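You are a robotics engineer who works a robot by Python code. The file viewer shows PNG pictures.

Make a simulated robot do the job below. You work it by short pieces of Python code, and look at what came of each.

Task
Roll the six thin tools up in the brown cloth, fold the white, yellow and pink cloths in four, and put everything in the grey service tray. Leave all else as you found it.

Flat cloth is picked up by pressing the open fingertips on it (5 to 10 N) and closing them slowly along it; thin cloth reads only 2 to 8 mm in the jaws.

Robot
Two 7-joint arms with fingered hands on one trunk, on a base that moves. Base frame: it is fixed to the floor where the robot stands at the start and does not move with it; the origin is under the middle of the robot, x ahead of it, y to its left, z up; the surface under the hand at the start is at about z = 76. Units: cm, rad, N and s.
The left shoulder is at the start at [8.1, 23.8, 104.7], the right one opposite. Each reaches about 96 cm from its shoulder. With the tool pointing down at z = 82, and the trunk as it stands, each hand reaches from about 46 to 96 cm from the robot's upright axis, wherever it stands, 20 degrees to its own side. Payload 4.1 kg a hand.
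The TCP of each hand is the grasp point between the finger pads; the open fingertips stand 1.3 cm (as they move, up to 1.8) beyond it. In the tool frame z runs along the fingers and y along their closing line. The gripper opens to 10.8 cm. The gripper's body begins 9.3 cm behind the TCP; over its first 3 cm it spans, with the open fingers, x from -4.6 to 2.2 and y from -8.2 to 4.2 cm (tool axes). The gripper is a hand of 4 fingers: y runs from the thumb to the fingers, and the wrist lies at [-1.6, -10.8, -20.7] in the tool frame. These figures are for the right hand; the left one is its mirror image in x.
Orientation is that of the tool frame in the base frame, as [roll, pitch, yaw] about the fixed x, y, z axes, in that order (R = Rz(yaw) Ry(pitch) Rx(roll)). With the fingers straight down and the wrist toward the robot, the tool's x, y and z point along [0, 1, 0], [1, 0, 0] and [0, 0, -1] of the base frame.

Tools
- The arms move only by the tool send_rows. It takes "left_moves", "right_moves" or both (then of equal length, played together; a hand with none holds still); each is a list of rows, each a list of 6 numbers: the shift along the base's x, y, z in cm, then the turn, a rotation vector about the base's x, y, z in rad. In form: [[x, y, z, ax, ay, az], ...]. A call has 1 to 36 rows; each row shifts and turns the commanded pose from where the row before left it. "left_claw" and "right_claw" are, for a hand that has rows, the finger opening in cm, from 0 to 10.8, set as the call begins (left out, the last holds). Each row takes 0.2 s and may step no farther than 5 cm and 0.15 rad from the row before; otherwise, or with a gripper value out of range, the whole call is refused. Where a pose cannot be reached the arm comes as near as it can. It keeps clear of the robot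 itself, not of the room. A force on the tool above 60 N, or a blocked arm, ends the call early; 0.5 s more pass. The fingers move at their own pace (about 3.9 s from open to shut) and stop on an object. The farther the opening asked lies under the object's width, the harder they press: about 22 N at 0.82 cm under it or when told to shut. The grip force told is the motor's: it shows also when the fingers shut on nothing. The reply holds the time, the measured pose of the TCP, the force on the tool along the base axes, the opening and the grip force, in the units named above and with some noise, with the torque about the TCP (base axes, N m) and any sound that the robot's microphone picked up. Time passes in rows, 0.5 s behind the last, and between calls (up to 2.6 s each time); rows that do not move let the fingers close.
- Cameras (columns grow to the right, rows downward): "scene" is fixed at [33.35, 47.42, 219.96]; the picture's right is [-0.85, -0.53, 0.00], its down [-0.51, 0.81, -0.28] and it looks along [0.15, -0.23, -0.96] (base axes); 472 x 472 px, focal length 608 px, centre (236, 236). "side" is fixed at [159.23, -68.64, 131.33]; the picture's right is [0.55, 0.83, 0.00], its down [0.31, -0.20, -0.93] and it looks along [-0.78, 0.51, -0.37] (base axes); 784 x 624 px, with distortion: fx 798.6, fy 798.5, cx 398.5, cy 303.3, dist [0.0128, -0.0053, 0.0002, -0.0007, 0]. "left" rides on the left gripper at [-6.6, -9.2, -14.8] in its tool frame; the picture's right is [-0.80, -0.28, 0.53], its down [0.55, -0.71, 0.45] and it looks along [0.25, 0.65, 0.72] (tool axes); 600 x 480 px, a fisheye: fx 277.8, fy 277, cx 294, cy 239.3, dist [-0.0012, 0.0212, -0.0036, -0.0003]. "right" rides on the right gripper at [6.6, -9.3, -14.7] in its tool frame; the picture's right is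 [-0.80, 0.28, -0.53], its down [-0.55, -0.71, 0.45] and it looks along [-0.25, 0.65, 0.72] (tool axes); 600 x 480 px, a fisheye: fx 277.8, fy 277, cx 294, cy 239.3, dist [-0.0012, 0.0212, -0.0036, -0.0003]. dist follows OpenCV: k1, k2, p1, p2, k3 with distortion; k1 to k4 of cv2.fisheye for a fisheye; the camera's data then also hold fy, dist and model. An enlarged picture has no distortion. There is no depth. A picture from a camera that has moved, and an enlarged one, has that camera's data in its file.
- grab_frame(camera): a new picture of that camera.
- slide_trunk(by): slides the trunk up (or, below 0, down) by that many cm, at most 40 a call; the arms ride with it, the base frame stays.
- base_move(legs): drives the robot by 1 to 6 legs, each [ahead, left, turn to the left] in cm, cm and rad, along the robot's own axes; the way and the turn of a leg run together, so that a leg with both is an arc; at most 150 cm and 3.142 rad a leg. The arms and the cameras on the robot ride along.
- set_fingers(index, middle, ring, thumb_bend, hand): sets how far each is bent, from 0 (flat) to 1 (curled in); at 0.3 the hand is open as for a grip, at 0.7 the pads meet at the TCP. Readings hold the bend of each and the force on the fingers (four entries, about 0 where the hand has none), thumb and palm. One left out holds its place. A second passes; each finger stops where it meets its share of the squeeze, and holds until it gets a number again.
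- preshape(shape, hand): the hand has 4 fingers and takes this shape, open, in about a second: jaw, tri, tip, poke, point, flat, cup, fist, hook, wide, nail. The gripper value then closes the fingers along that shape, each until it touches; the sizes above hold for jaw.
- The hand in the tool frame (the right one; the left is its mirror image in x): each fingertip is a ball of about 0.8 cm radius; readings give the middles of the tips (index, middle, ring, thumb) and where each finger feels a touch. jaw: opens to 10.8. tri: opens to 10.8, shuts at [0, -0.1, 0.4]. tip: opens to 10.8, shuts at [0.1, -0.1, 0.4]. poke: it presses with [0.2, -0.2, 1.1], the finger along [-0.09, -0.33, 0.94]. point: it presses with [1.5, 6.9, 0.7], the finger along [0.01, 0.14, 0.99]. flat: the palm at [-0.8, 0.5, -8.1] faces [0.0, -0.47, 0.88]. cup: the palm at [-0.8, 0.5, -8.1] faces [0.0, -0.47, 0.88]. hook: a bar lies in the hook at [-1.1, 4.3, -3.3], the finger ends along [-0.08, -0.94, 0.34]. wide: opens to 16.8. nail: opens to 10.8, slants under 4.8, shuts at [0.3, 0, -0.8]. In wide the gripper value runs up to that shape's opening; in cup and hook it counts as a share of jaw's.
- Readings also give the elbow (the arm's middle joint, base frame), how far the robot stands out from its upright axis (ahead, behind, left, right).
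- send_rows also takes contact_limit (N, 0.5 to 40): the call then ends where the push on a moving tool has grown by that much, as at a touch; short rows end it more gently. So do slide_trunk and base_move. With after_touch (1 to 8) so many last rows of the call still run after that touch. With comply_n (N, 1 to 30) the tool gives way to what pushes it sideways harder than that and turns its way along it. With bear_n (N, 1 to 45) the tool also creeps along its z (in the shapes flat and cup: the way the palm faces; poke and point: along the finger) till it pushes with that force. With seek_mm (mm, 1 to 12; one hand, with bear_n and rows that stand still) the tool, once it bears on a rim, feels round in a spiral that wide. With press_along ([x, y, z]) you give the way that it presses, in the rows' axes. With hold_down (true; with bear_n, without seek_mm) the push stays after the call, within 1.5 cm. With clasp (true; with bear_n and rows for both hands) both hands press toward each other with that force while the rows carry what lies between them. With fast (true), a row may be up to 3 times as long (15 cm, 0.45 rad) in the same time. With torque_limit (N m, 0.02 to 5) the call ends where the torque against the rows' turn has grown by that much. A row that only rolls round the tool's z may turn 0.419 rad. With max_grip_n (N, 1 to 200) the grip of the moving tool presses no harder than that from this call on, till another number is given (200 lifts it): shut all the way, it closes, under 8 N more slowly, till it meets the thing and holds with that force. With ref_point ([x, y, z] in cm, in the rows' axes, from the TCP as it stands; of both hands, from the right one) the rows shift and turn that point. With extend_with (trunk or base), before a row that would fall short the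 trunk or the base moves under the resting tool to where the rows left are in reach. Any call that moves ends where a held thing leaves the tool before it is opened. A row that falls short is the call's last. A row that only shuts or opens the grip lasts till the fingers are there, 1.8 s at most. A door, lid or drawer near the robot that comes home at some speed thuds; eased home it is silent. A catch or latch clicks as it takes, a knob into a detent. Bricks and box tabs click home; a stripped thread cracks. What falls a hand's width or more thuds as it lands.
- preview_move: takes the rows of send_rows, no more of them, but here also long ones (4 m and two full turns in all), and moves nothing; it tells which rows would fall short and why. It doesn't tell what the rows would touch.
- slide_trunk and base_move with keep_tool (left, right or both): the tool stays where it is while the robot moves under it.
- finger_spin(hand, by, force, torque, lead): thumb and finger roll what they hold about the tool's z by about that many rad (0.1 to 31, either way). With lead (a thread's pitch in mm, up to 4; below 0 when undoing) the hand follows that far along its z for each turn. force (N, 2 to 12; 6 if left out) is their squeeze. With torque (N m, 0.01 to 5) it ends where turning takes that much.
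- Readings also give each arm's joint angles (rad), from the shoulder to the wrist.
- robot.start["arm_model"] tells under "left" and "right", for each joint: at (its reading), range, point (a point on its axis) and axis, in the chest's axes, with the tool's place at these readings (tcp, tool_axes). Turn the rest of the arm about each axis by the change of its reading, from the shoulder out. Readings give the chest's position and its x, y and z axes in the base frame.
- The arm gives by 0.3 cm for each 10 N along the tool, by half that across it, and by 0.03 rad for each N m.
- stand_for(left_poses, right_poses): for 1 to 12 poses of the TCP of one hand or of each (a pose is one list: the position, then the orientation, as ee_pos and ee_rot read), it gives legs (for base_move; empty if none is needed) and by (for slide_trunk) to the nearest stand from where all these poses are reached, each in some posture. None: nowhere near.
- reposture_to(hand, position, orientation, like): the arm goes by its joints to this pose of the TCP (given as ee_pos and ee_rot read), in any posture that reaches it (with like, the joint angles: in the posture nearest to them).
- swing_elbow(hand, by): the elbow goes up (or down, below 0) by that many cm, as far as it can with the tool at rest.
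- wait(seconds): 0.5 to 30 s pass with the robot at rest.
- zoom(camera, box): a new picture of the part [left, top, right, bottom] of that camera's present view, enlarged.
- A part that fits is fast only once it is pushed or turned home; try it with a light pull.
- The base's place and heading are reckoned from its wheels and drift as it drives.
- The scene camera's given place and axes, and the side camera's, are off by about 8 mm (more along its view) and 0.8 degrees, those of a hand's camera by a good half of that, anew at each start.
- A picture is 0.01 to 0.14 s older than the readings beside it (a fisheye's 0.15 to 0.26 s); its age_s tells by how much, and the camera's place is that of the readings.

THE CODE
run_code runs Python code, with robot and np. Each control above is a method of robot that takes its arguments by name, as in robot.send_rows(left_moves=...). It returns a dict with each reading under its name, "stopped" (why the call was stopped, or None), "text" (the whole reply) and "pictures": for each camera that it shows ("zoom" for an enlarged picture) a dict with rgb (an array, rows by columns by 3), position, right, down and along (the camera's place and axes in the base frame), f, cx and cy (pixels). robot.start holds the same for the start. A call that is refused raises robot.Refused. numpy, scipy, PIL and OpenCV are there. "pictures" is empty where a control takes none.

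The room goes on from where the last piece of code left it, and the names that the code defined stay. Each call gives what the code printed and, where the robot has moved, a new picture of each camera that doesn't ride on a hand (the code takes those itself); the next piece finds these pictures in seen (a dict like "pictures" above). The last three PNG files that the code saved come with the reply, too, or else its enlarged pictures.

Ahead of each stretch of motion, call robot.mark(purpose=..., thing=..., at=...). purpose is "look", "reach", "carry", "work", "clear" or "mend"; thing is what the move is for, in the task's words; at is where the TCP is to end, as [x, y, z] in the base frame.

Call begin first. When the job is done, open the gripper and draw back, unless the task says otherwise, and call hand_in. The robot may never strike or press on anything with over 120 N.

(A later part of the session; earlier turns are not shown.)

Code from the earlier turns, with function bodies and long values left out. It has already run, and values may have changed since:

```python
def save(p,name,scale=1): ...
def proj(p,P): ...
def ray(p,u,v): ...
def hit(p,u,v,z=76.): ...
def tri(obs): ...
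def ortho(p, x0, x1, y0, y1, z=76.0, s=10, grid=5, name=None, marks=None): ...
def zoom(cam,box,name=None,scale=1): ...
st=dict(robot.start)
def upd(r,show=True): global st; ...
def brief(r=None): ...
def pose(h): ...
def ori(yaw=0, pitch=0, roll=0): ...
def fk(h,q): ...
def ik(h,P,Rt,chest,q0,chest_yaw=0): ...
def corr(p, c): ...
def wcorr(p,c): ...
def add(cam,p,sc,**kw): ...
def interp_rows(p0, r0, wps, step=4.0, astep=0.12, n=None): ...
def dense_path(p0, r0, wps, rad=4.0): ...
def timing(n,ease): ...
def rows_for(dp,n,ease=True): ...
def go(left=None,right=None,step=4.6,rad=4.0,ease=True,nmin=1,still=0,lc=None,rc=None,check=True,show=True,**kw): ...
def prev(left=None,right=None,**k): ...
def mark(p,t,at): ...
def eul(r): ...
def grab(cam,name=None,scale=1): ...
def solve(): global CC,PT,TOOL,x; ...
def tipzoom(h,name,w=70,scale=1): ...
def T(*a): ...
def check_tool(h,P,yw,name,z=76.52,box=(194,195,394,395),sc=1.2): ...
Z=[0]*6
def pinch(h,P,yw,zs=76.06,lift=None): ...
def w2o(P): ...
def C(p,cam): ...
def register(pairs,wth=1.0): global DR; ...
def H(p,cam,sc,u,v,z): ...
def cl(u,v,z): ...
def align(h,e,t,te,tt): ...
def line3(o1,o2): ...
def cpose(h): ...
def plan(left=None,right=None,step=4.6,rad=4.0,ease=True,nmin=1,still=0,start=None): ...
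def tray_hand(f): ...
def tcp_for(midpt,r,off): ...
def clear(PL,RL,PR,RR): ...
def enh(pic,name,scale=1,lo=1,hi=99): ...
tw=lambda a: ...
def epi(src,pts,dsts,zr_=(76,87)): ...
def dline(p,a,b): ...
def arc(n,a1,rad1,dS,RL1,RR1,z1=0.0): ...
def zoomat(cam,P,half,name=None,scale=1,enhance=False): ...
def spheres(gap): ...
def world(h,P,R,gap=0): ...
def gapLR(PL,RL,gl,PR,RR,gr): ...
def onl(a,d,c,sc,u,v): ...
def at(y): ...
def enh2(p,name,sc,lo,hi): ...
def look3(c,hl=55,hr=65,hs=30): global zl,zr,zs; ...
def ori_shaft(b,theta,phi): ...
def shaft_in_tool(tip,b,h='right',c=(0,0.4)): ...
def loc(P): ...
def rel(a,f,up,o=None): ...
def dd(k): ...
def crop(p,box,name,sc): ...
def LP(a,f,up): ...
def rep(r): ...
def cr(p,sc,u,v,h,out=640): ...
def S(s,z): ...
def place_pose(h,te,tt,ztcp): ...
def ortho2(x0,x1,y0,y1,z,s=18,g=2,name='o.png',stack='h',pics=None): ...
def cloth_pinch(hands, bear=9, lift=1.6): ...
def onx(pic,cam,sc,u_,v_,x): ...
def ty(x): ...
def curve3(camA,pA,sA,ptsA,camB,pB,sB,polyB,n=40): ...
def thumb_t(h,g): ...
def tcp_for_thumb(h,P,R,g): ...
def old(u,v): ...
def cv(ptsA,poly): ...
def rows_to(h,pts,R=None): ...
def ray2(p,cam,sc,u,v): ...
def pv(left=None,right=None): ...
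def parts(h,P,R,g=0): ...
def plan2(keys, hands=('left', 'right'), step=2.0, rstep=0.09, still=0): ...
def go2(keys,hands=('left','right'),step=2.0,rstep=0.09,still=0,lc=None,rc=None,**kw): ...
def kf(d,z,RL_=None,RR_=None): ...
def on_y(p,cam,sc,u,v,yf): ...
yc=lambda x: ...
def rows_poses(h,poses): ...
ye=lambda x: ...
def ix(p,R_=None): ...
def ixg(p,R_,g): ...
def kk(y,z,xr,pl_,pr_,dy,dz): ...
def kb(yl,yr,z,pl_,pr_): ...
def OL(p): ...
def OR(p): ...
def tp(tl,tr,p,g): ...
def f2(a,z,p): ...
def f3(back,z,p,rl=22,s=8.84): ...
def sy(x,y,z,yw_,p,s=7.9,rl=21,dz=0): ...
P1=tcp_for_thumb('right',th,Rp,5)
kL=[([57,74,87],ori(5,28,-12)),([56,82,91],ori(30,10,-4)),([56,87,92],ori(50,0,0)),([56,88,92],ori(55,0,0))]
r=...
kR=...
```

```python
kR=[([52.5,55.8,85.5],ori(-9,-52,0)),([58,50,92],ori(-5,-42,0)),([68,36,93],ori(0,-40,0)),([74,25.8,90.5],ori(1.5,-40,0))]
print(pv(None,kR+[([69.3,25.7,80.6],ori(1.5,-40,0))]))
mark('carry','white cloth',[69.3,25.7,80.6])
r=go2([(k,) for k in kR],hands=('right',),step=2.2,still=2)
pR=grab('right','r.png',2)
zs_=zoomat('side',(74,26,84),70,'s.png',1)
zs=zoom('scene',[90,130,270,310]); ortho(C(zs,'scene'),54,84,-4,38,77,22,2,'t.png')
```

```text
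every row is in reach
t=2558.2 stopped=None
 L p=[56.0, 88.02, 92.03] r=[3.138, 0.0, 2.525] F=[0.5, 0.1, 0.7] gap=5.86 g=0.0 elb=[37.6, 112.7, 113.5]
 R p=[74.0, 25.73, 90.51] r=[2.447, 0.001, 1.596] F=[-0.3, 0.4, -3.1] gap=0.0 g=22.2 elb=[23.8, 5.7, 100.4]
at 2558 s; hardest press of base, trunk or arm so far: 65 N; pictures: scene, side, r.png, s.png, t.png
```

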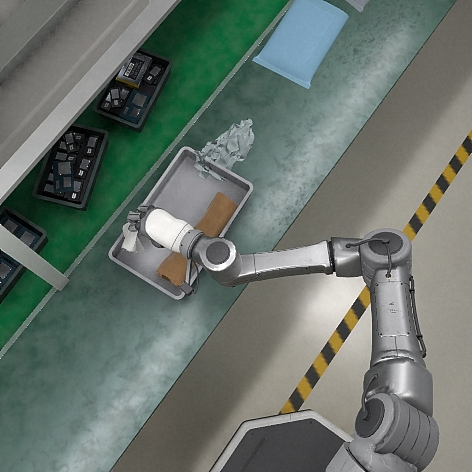

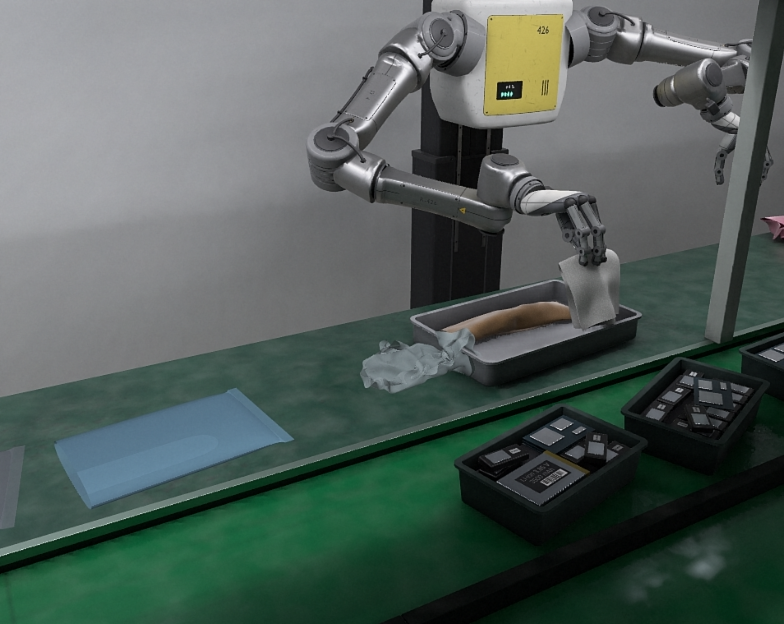

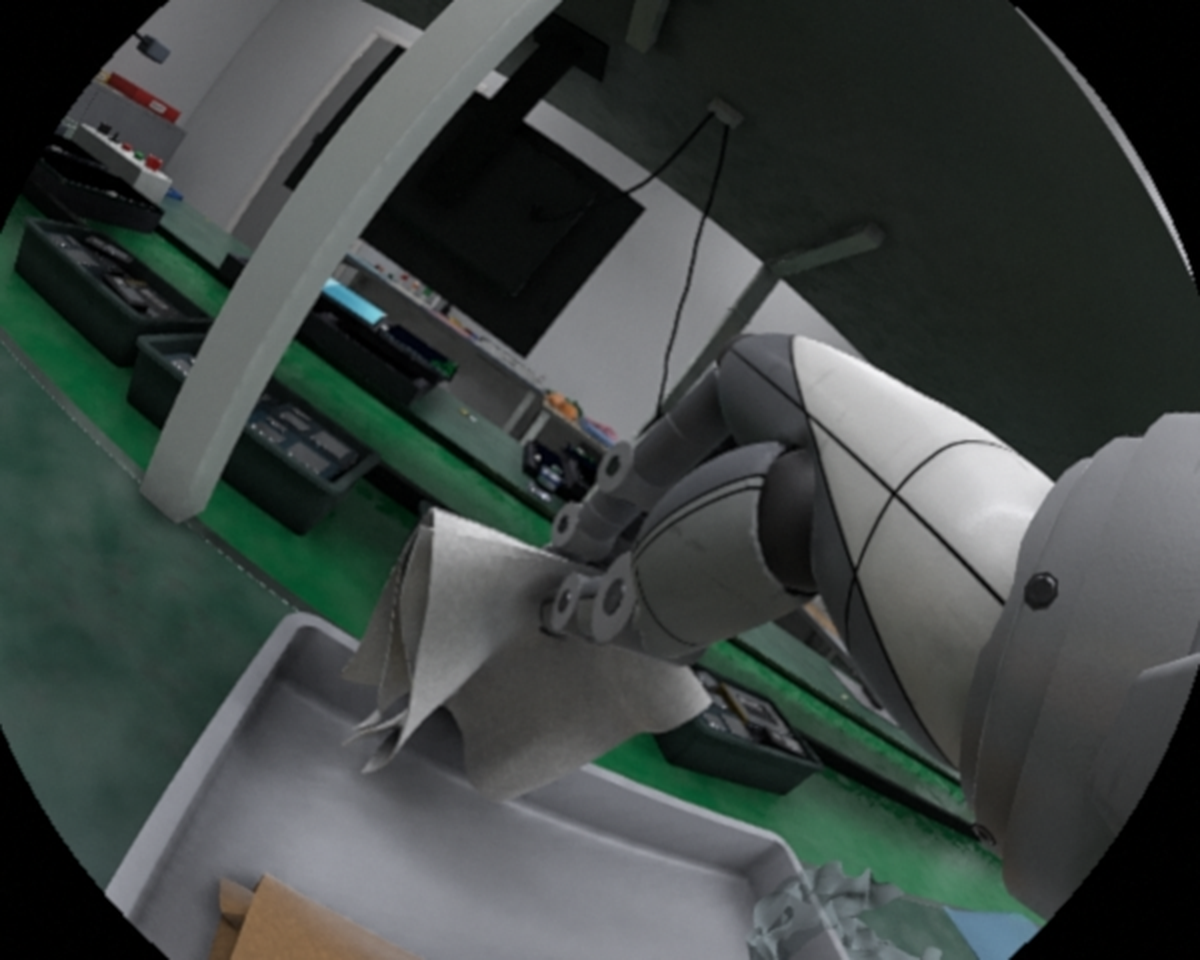

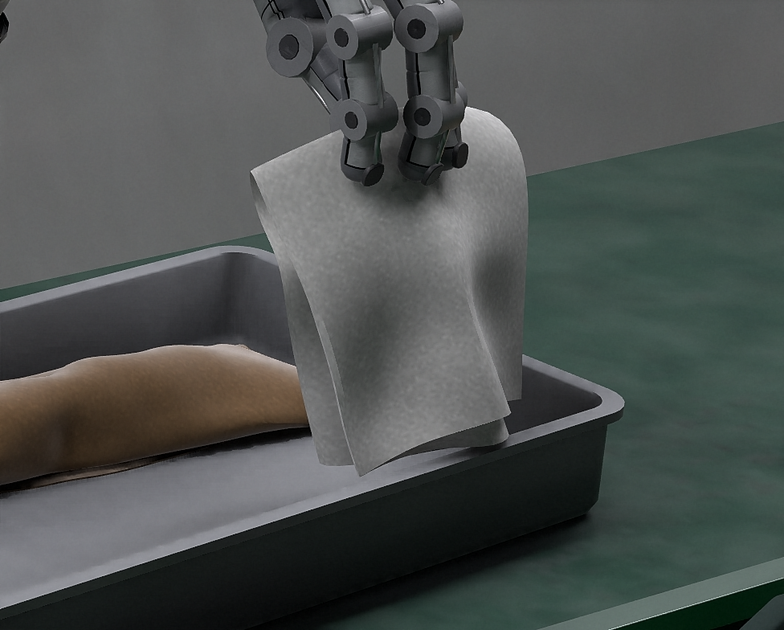

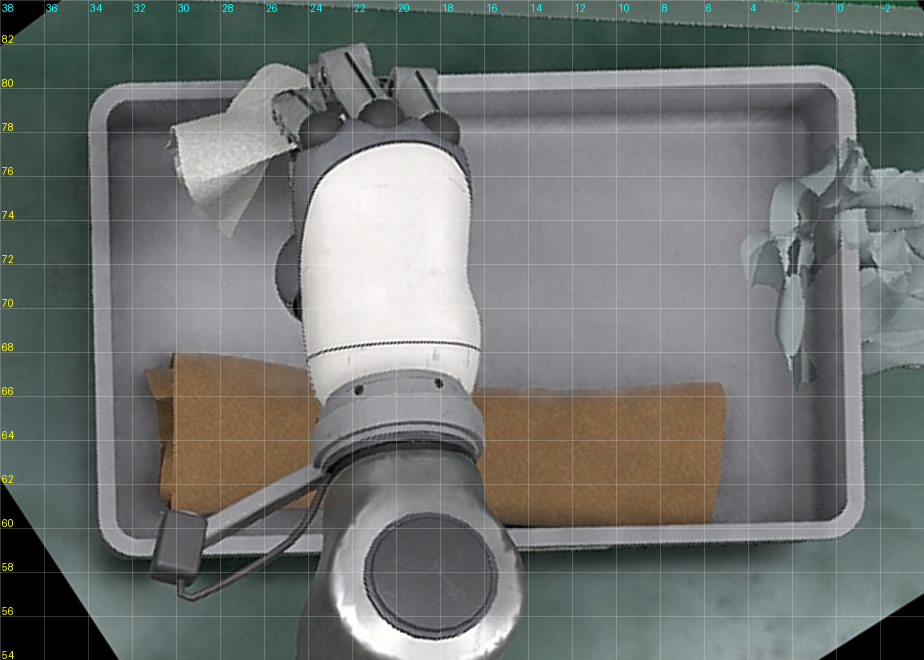

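```python
Rq=ori(1.5,-40,0)
kR=[([78.5,25.7,90.0],Rq),([79.3,25.7,88.0],Rq),([75.7,25.7,84.6],Rq),([72,25.7,82.2],ori(1.5,-42,0)),([68.6,25.7,81.0],ori(1.5,-42,0))]
mark('carry','white cloth',[68.6,25.7,81.0])
r=go2([(k,) for k in kR],hands=('right',),step=1.1,still=2)
pR=grab('right','r.png',2)
zs_=zoomat('side',(74,26,80),70,'s.png',1)
zs=zoom('scene',[90,130,270,310]); ortho(C(zs,'scene'),54,84,-4,38,77,22,2,'t.png')
```

```text
t=2563.7 stopped=None
 L p=[55.99, 88.02, 92.03] r=[3.138, 0.0, 2.525] F=[-0.2, 0.3, 0.3] gap=5.86 g=0.0 elb=[37.6, 112.7, 113.5]
 R p=[68.55, 25.71, 81.02] r=[2.407, 0.0, 1.595] F=[2.4, -0.4, -3.1] gap=0.0 g=21.9 elb=[16.1, 10.0, 92.1]
at 2564 s; hardest press of base, trunk or arm so far: 65 N; pictures: scene, side, r.png, s.png, t.png
```

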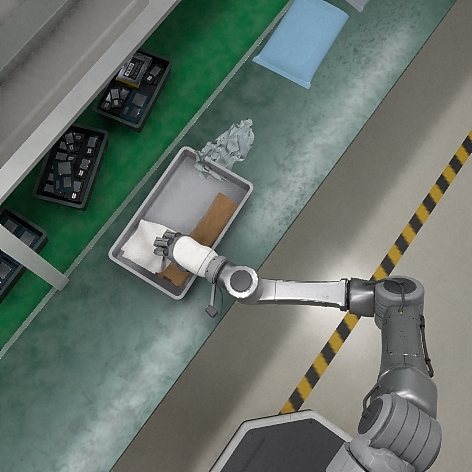

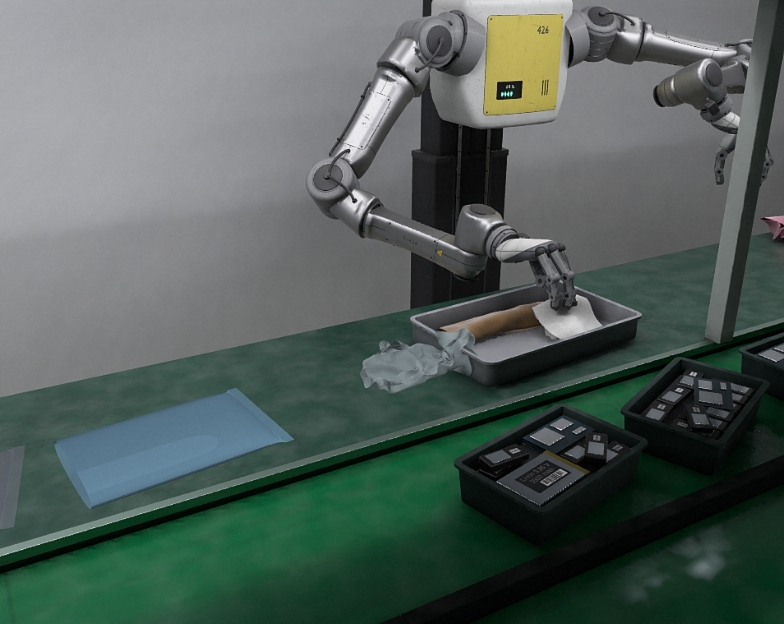

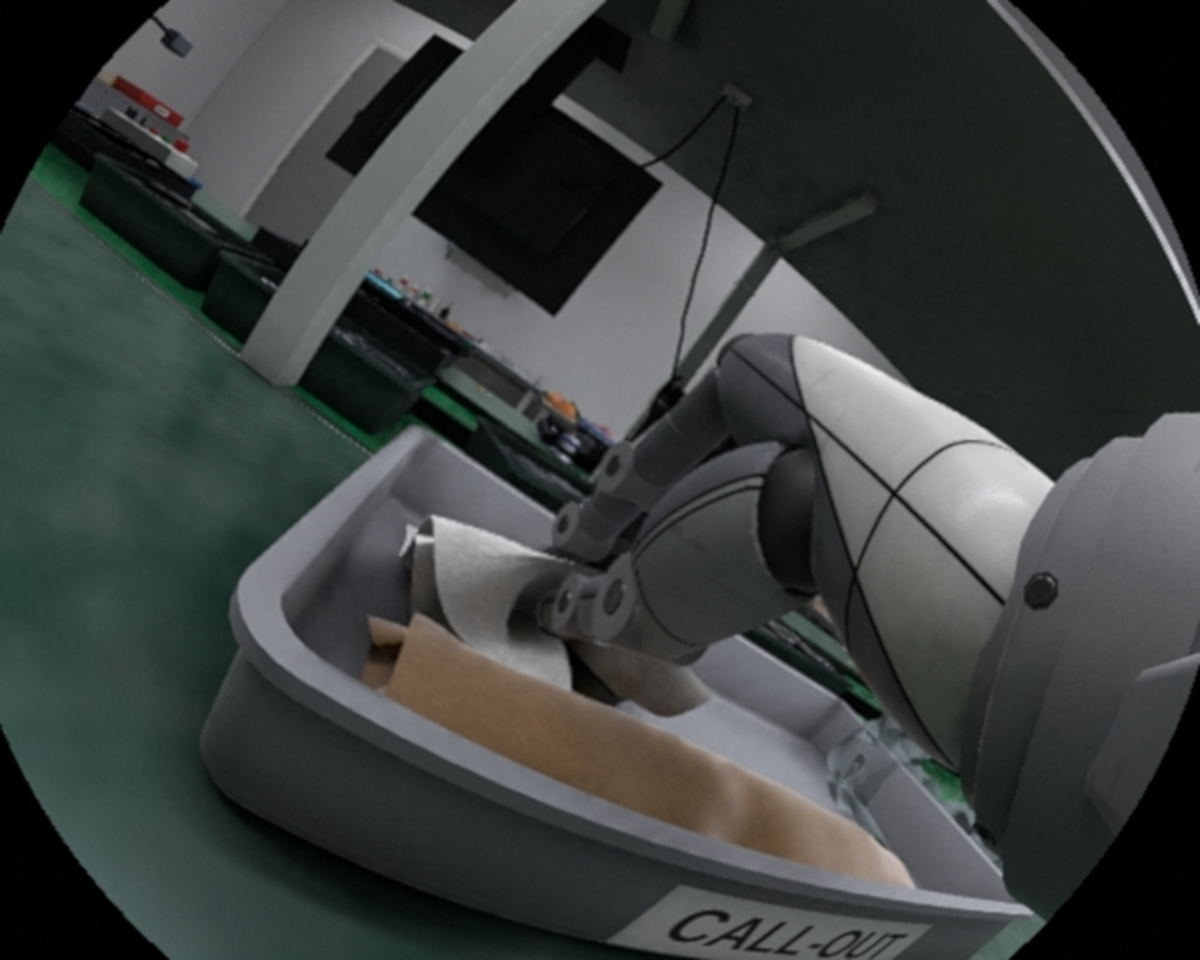

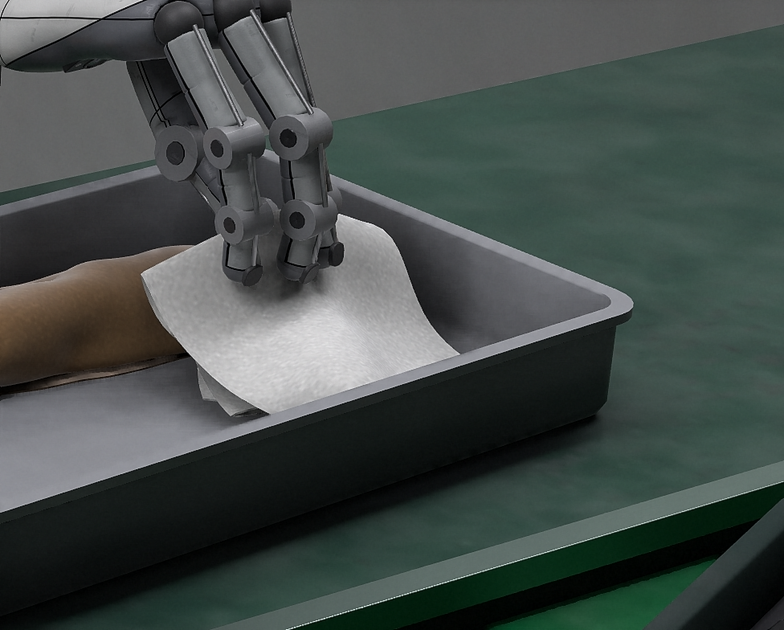

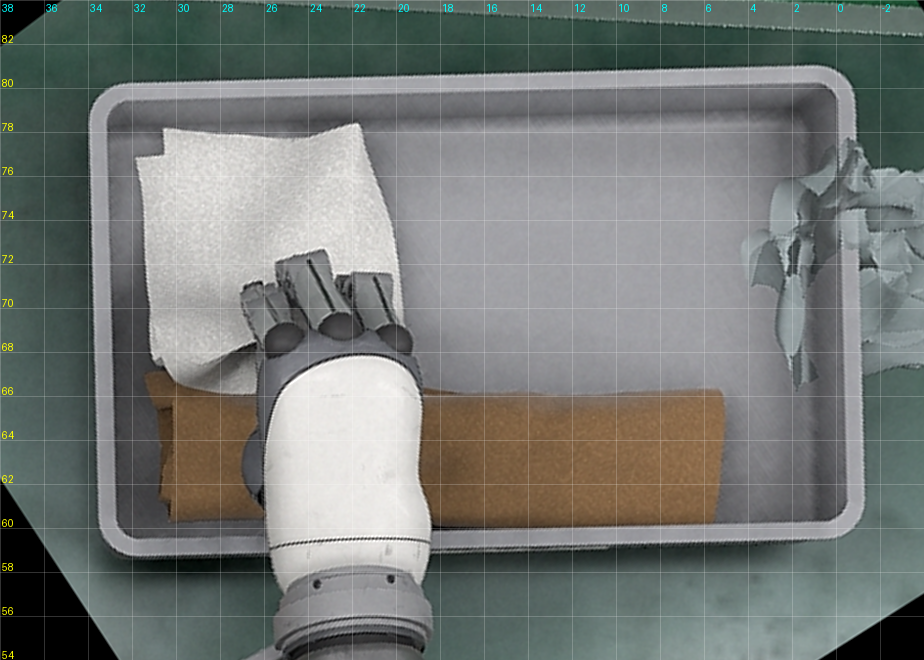

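```python
z1=zoom('right',[180,230,380,390],'r.png',1.6)
z2=zoom('side',[520,290,620,350],'s.png',1.2)
zs=zoom('scene',[110,205,190,285]); ortho(C(zs,'scene'),62,82,16,36,77,40,2,'t.png')
```

```text
at 2564 s; hardest press of base, trunk or arm so far: 65 N; pictures: r.png, s.png, t.png
```

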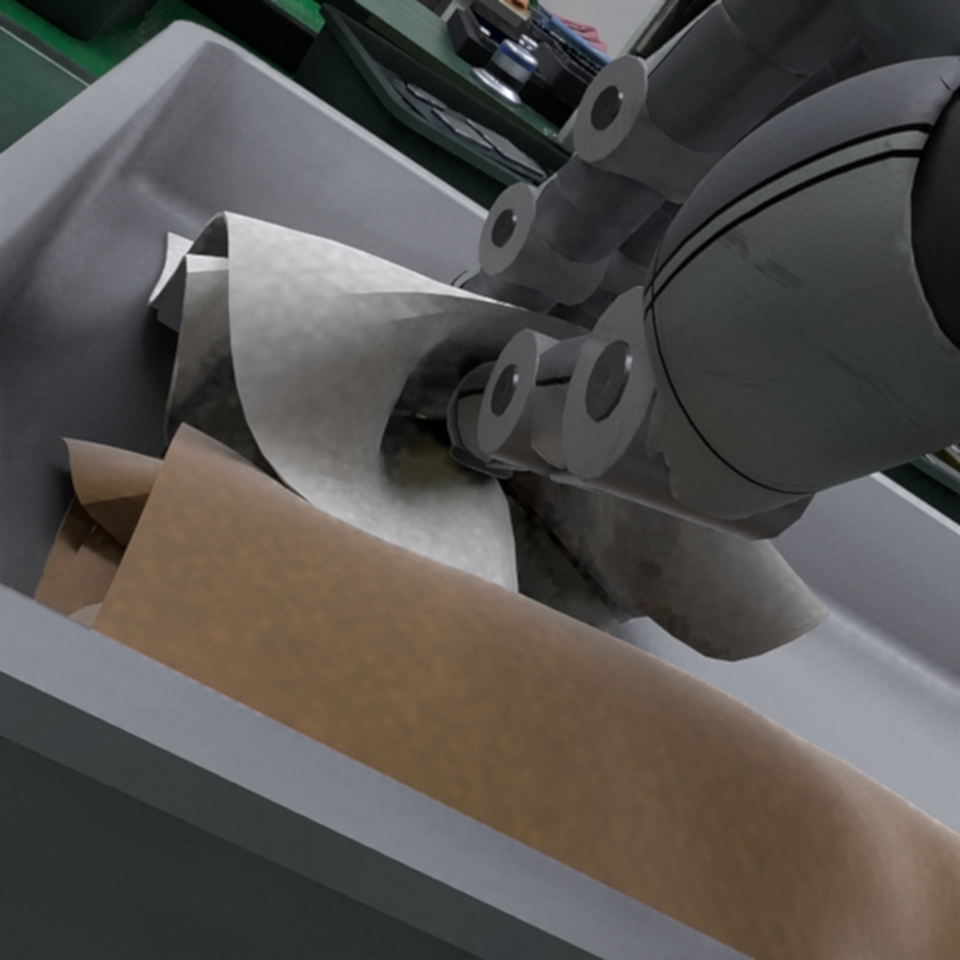

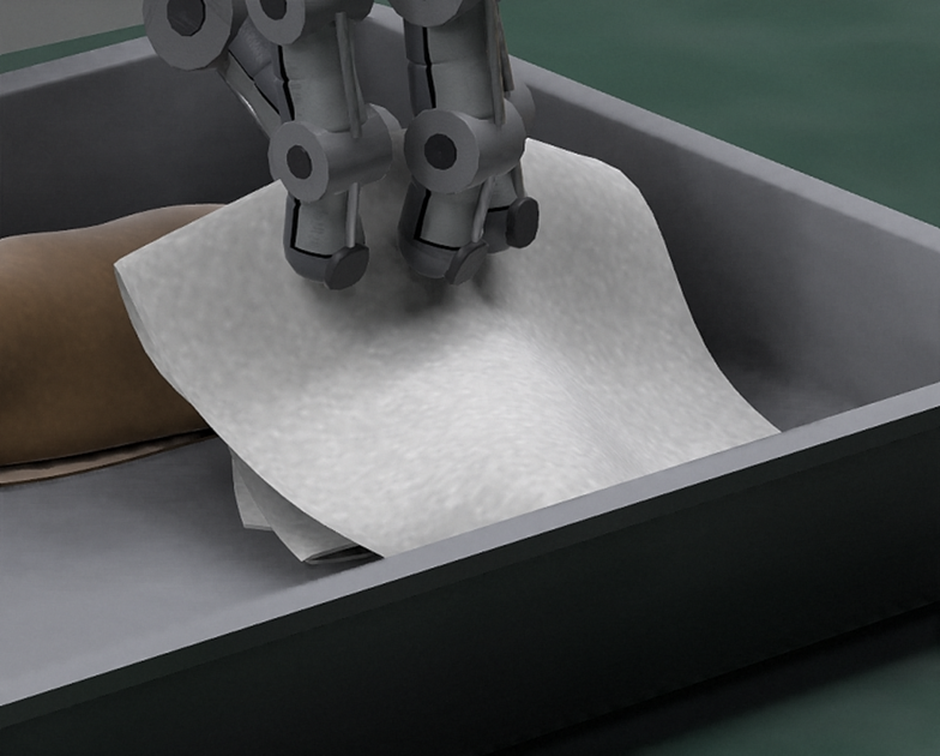

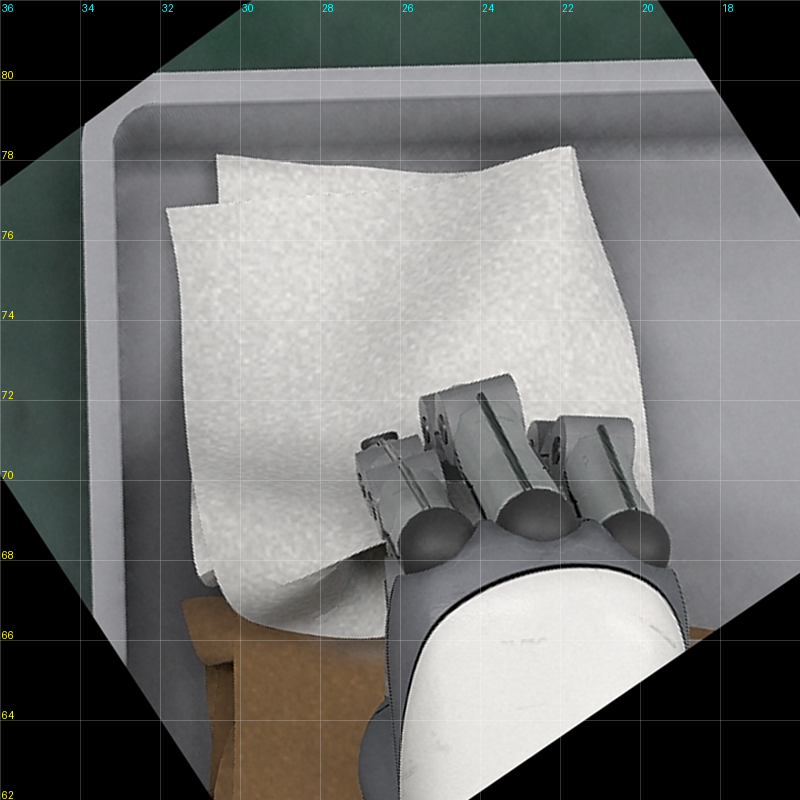

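```python
Rq=ori(1.5,-45,0)
kR=[([71.5,25.5,87],Rq),([77,25.3,92],Rq),([82.5,25.3,91.5],Rq),([83,25.3,88.3],Rq),([80.3,25.3,85.6],Rq),([77.5,25.3,84.0],Rq)]
print(pv(None,kR))
mark('mend','white cloth',[77.5,25.3,84])
r=go2([(k,) for k in kR],hands=('right',),step=1.4,still=2)
pR=zoom('right',[140,200,400,460],'r.png',1.5)
zs_=zoomat('side',(79,26,81),60,'s.png',1)
```

```text
every row is in reach
t=2569.8 stopped=None
 L p=[56.0, 88.03, 92.03] r=[3.138, 0.0, 2.525] F=[1.0, -0.1, 0.2] gap=5.86 g=0.0 elb=[37.6, 112.7, 113.5]
 R p=[77.58, 25.33, 83.98] r=[2.356, 0.0, 1.595] F=[1.9, -0.8, -2.7] gap=0.0 g=21.8 elb=[23.2, 13.1, 91.7]
at 2570 s; hardest press of base, trunk or arm so far: 65 N; pictures: scene, side, r.png, s.png
```

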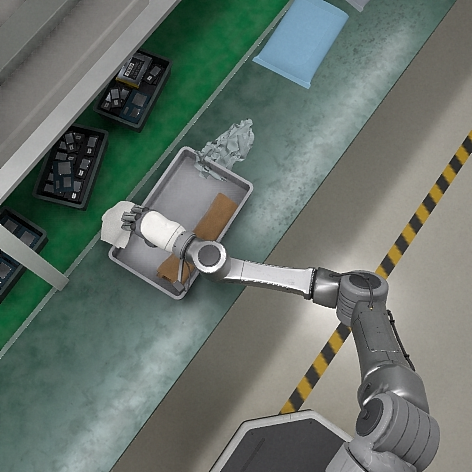

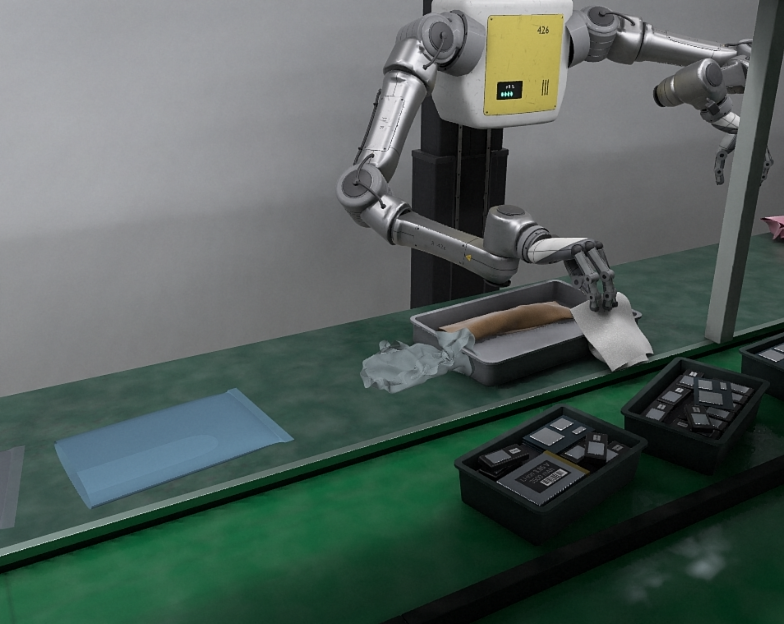

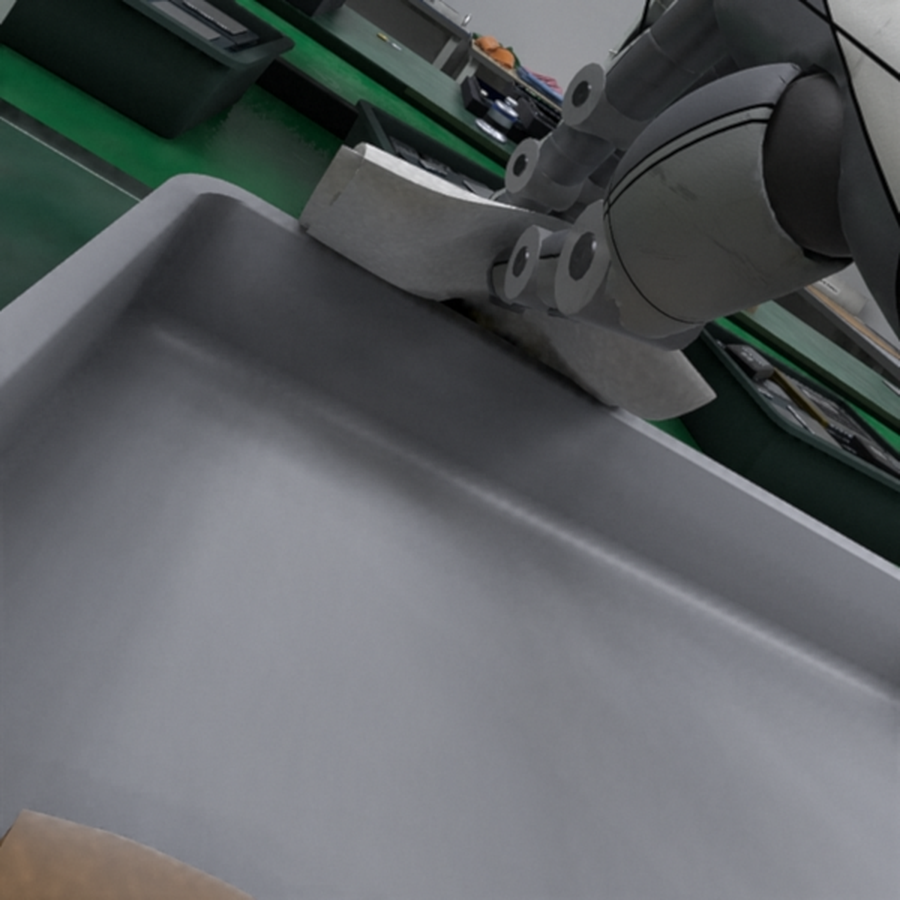

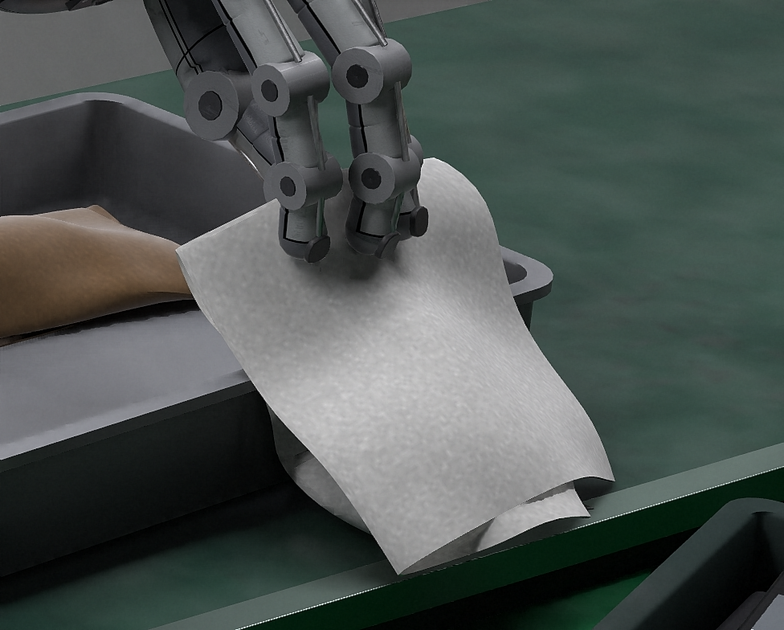

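```python
kR=[([74,25.3,82.2],ori(1.5,-45,0)),([71,25.3,80.4],ori(1.5,-42,0)),([68.5,25.3,80.5],ori(1.5,-40,0))]
mark('carry','white cloth',[68.5,25.3,80.5])
r=go2([(k,) for k in kR],hands=('right',),step=0.7,still=2)
z1=zoom('right',[180,230,380,390],'r.png',1.6)
z2=zoom('side',[520,290,620,350],'s.png',1.2)
zs=zoom('scene',[110,205,190,285]); ortho(C(zs,'scene'),62,82,16,36,77,40,2,'t.png')
```

```text
t=2574.1 stopped=None
 L p=[55.99, 88.02, 92.02] r=[3.138, 0.0, 2.525] F=[1.0, -0.1, 0.3] gap=5.86 g=0.0 elb=[37.6, 112.7, 113.5]
 R p=[68.45, 25.33, 80.5] r=[2.443, 0.001, 1.598] F=[0.9, -0.8, -2.9] gap=0.0 g=21.8 elb=[16.2, 9.8, 92.3]
at 2574 s; hardest press of base, trunk or arm so far: 65 N; pictures: scene, side, r.png, s.png, t.png
```

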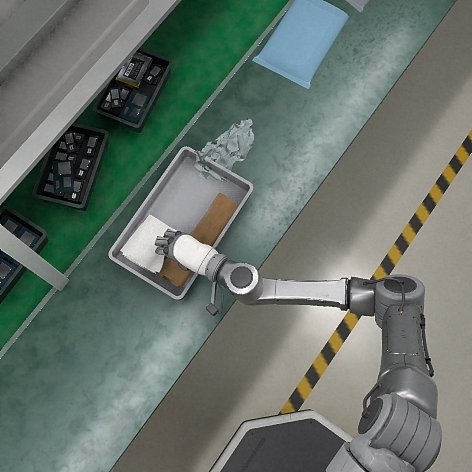

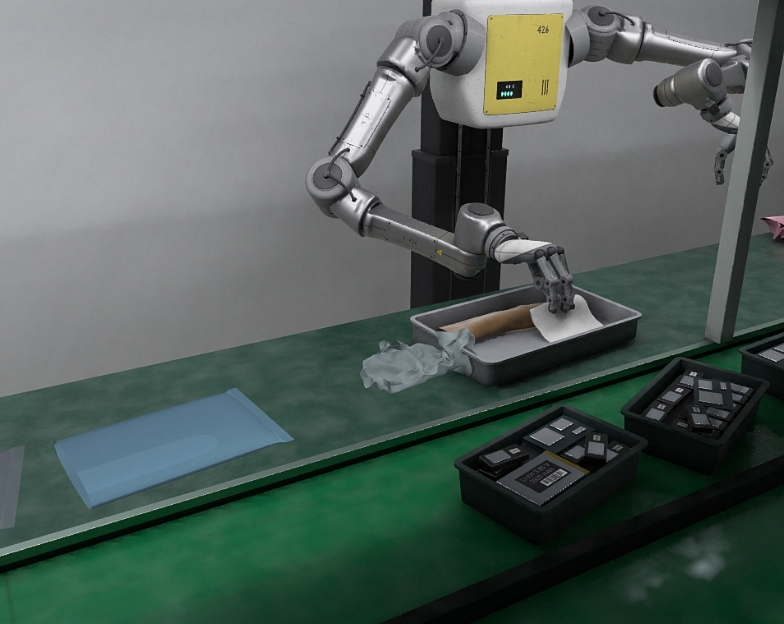

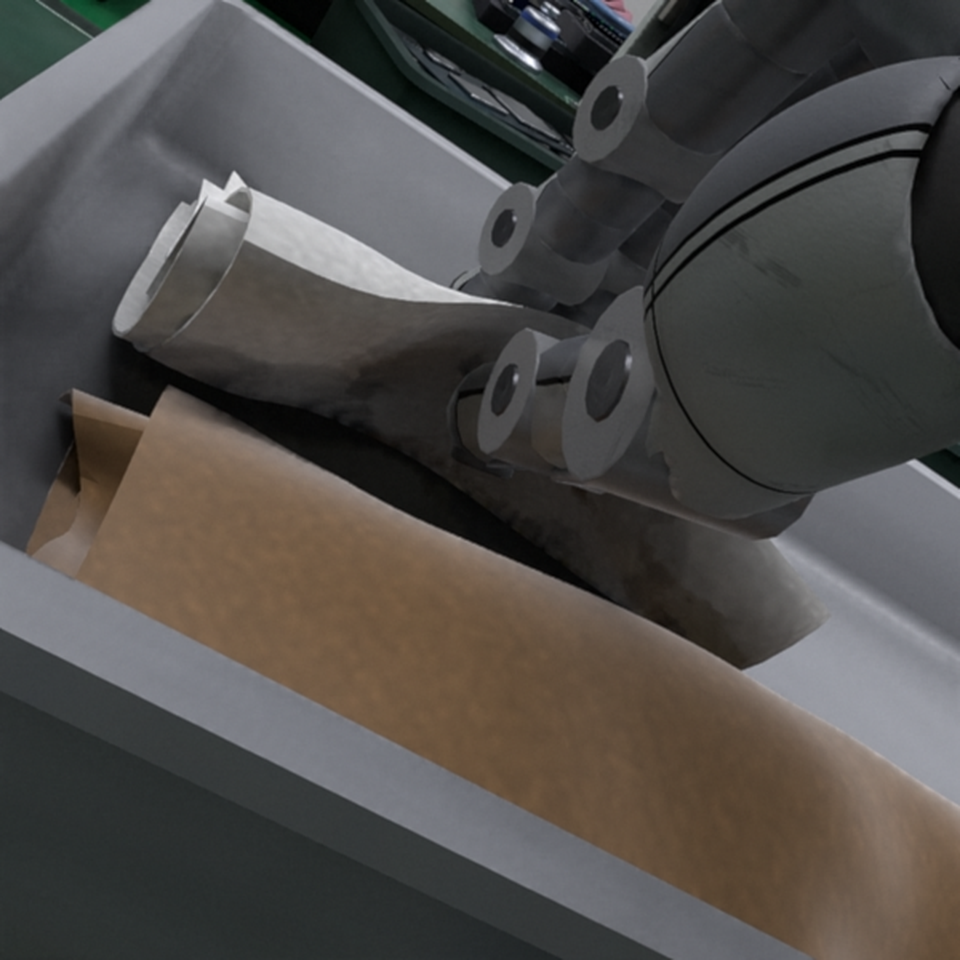

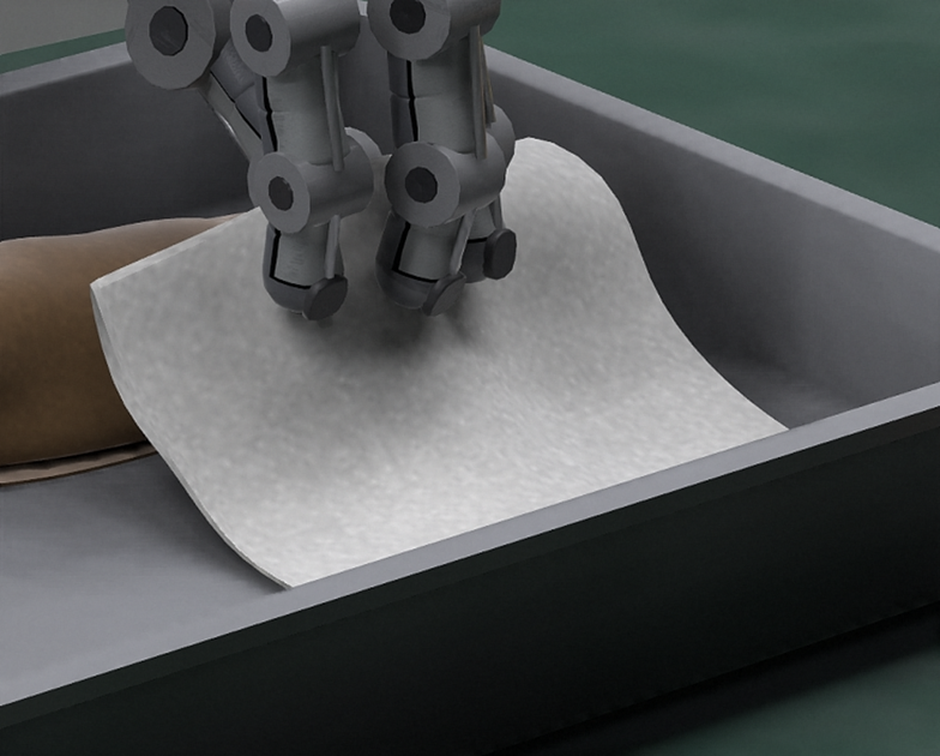

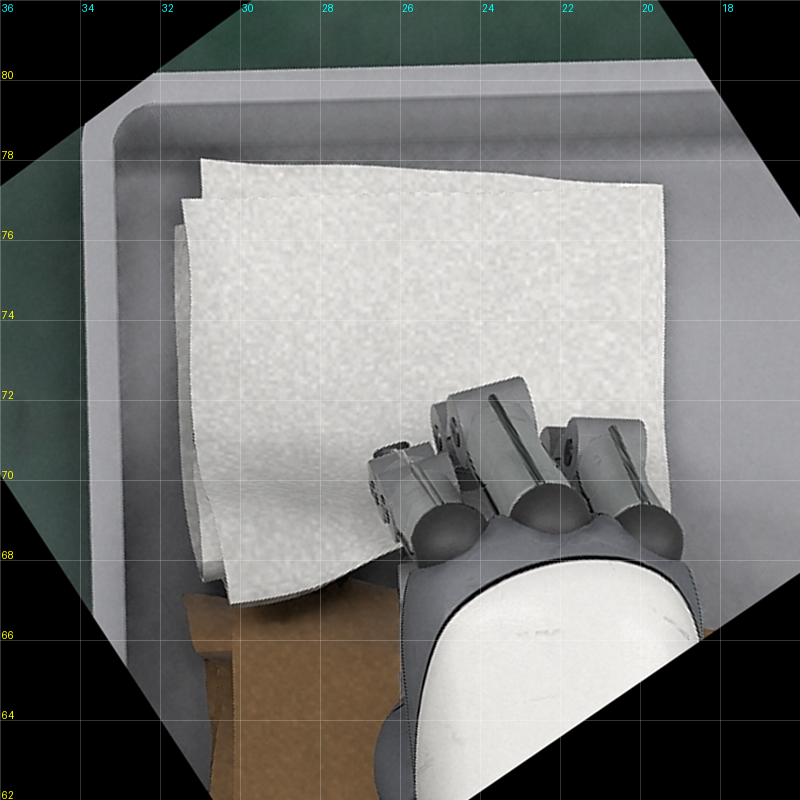

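```python
mark('clear','white cloth',[62,26,86])
r=upd(robot.send_rows(right_moves=[[0,0,0.15,0,0,0],[0,0,0.2,0,0,0],[0,0,0.2,0,0,0],[0,0,0.2,0,0,0],Z,Z],right_claw=2.6),True)
kR=[([66.3,25.3,81.9],ori(1.5,-38,0)),([63.6,25.3,83.2],ori(1.5,-35,0)),([61.5,26,86],ori(3,-30,0))]
r=go2([(k,) for k in kR],hands=('right',),step=0.9,still=1)
z2=zoom('side',[520,290,620,350],'s.png',1.2)
zs=zoom('scene',[110,205,190,285]); ortho(C(zs,'scene'),62,82,16,36,77,40,2,'t.png')
```

```text
t=2575.5 stopped=None
 L p=[56.0, 88.03, 92.03] r=[3.138, 0.0, 2.525] F=[1.1, -0.1, 0.4] gap=5.86 g=0.0 elb=[37.6, 112.7, 113.5]
 R p=[68.43, 25.26, 81.26] r=[2.443, 0.001, 1.598] F=[0.4, -0.7, -3.4] gap=2.74 g=0.1 elb=[16.3, 9.3, 92.8]
t=2578.2 stopped=None
 L p=[56.0, 88.01, 92.03] r=[3.138, 0.0, 2.525] F=[0.6, 0.5, 0.5] gap=5.86 g=0.0 elb=[37.6, 112.7, 113.5]
 R p=[61.49, 26.01, 86.02] r=[2.616, -0.002, 1.622] F=[1.2, -2.5, -3.0] gap=2.73 g=0.0 elb=[15.4, 2.6, 101.7]
at 2578 s; hardest press of base, trunk or arm so far: 65 N; pictures: scene, side, s.png, t.png
```

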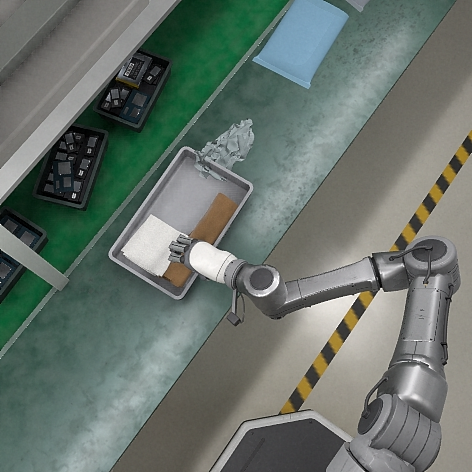

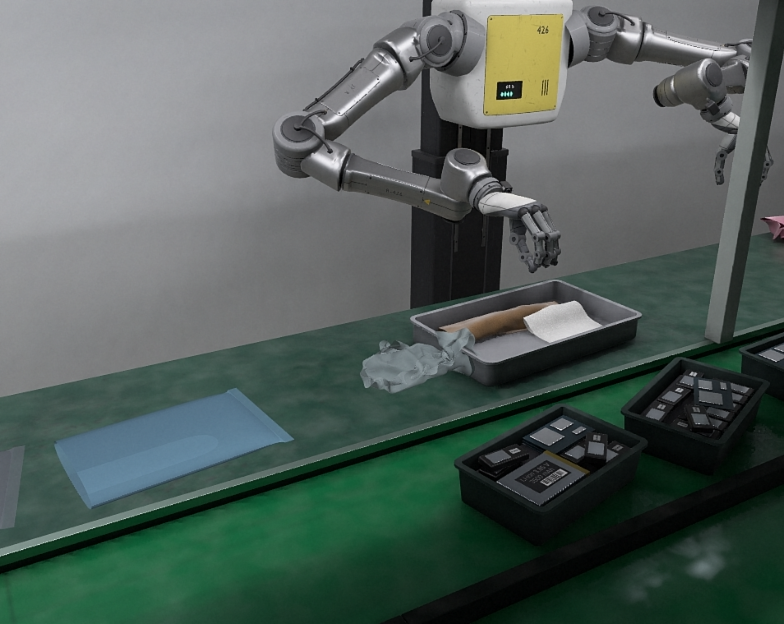

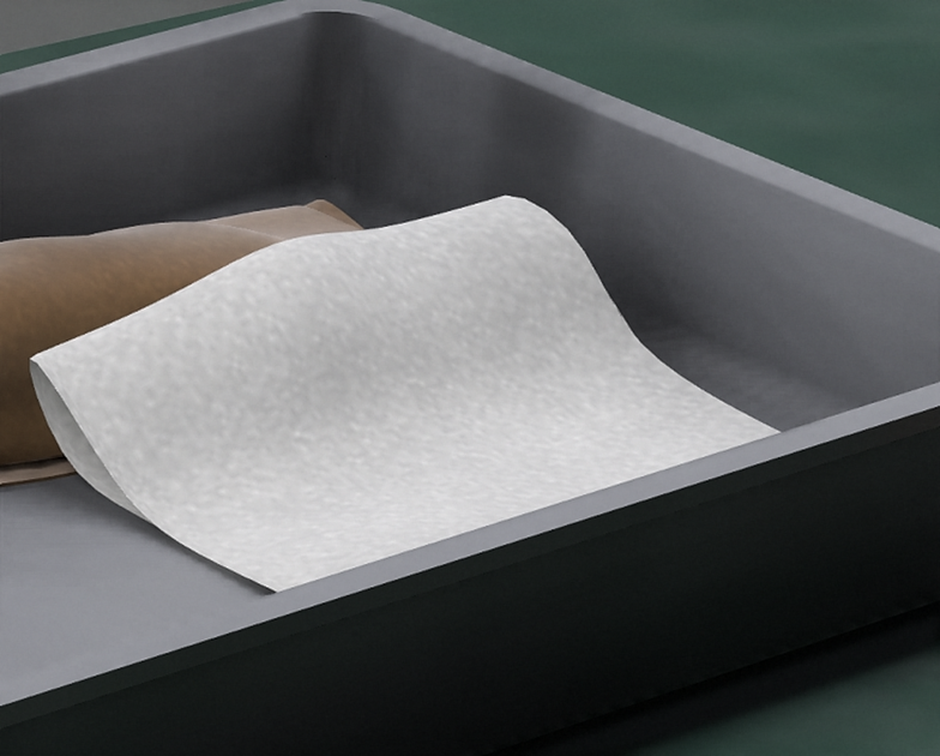

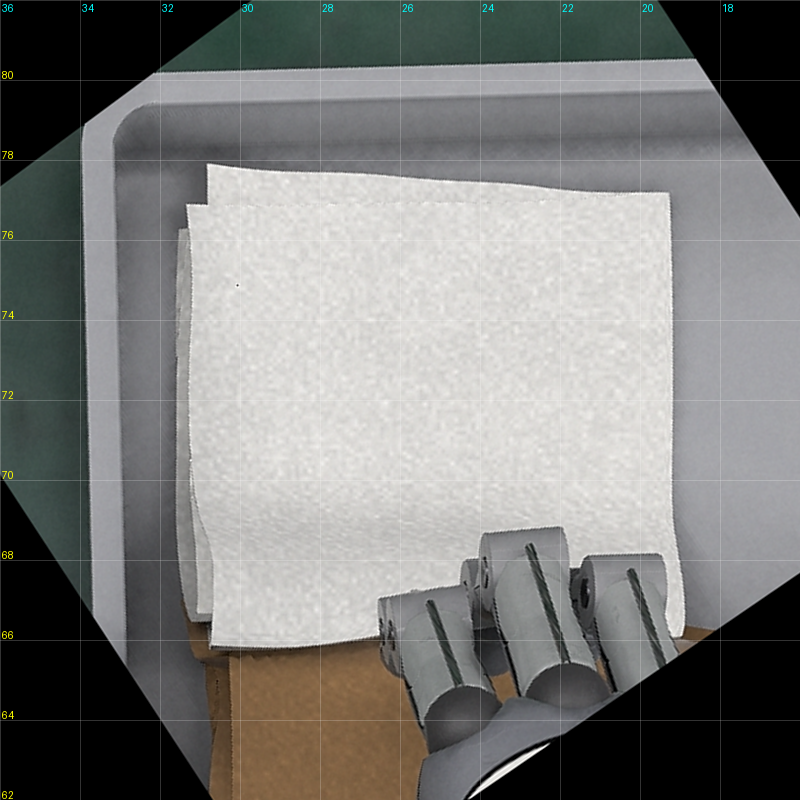

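```python
kR=[([60,40,90],ori(20,-28,0)),([60,58,90],ori(45,-25,0)),([62,72,88],ori(58,-22,0))]
print(pv(None,kR))
mark('reach','yellow cloth',[62,72,88])
r=go2([(k,) for k in kR],hands=('right',),step=3.5,rstep=0.13,still=1,rc=6)
pR=grab('right','r.png',2)
zy1=zoomat('left',(76,103,78),70,'l.png',1.5)
zy2=zoomat('right',(76,103,78),70,'r2.png',1.5)
```

```text
every row is in reach
t=2582.5 stopped=None
 L p=[56.0, 88.13, 91.99] r=[3.14, 0.002, 2.525] F=[1.2, -0.3, 1.0] gap=5.86 g=0.1 elb=[37.6, 112.7, 113.5]
 R p=[62.05, 72.03, 88.0] r=[2.763, 0.0, 2.585] F=[0.6, -2.4, -2.2] gap=5.72 g=0.0 elb=[43.8, 23.5, 104.1]
at 2583 s; hardest press of base, trunk or arm so far: 65 N; pictures: scene, side, r.png, l.png, r2.png
```

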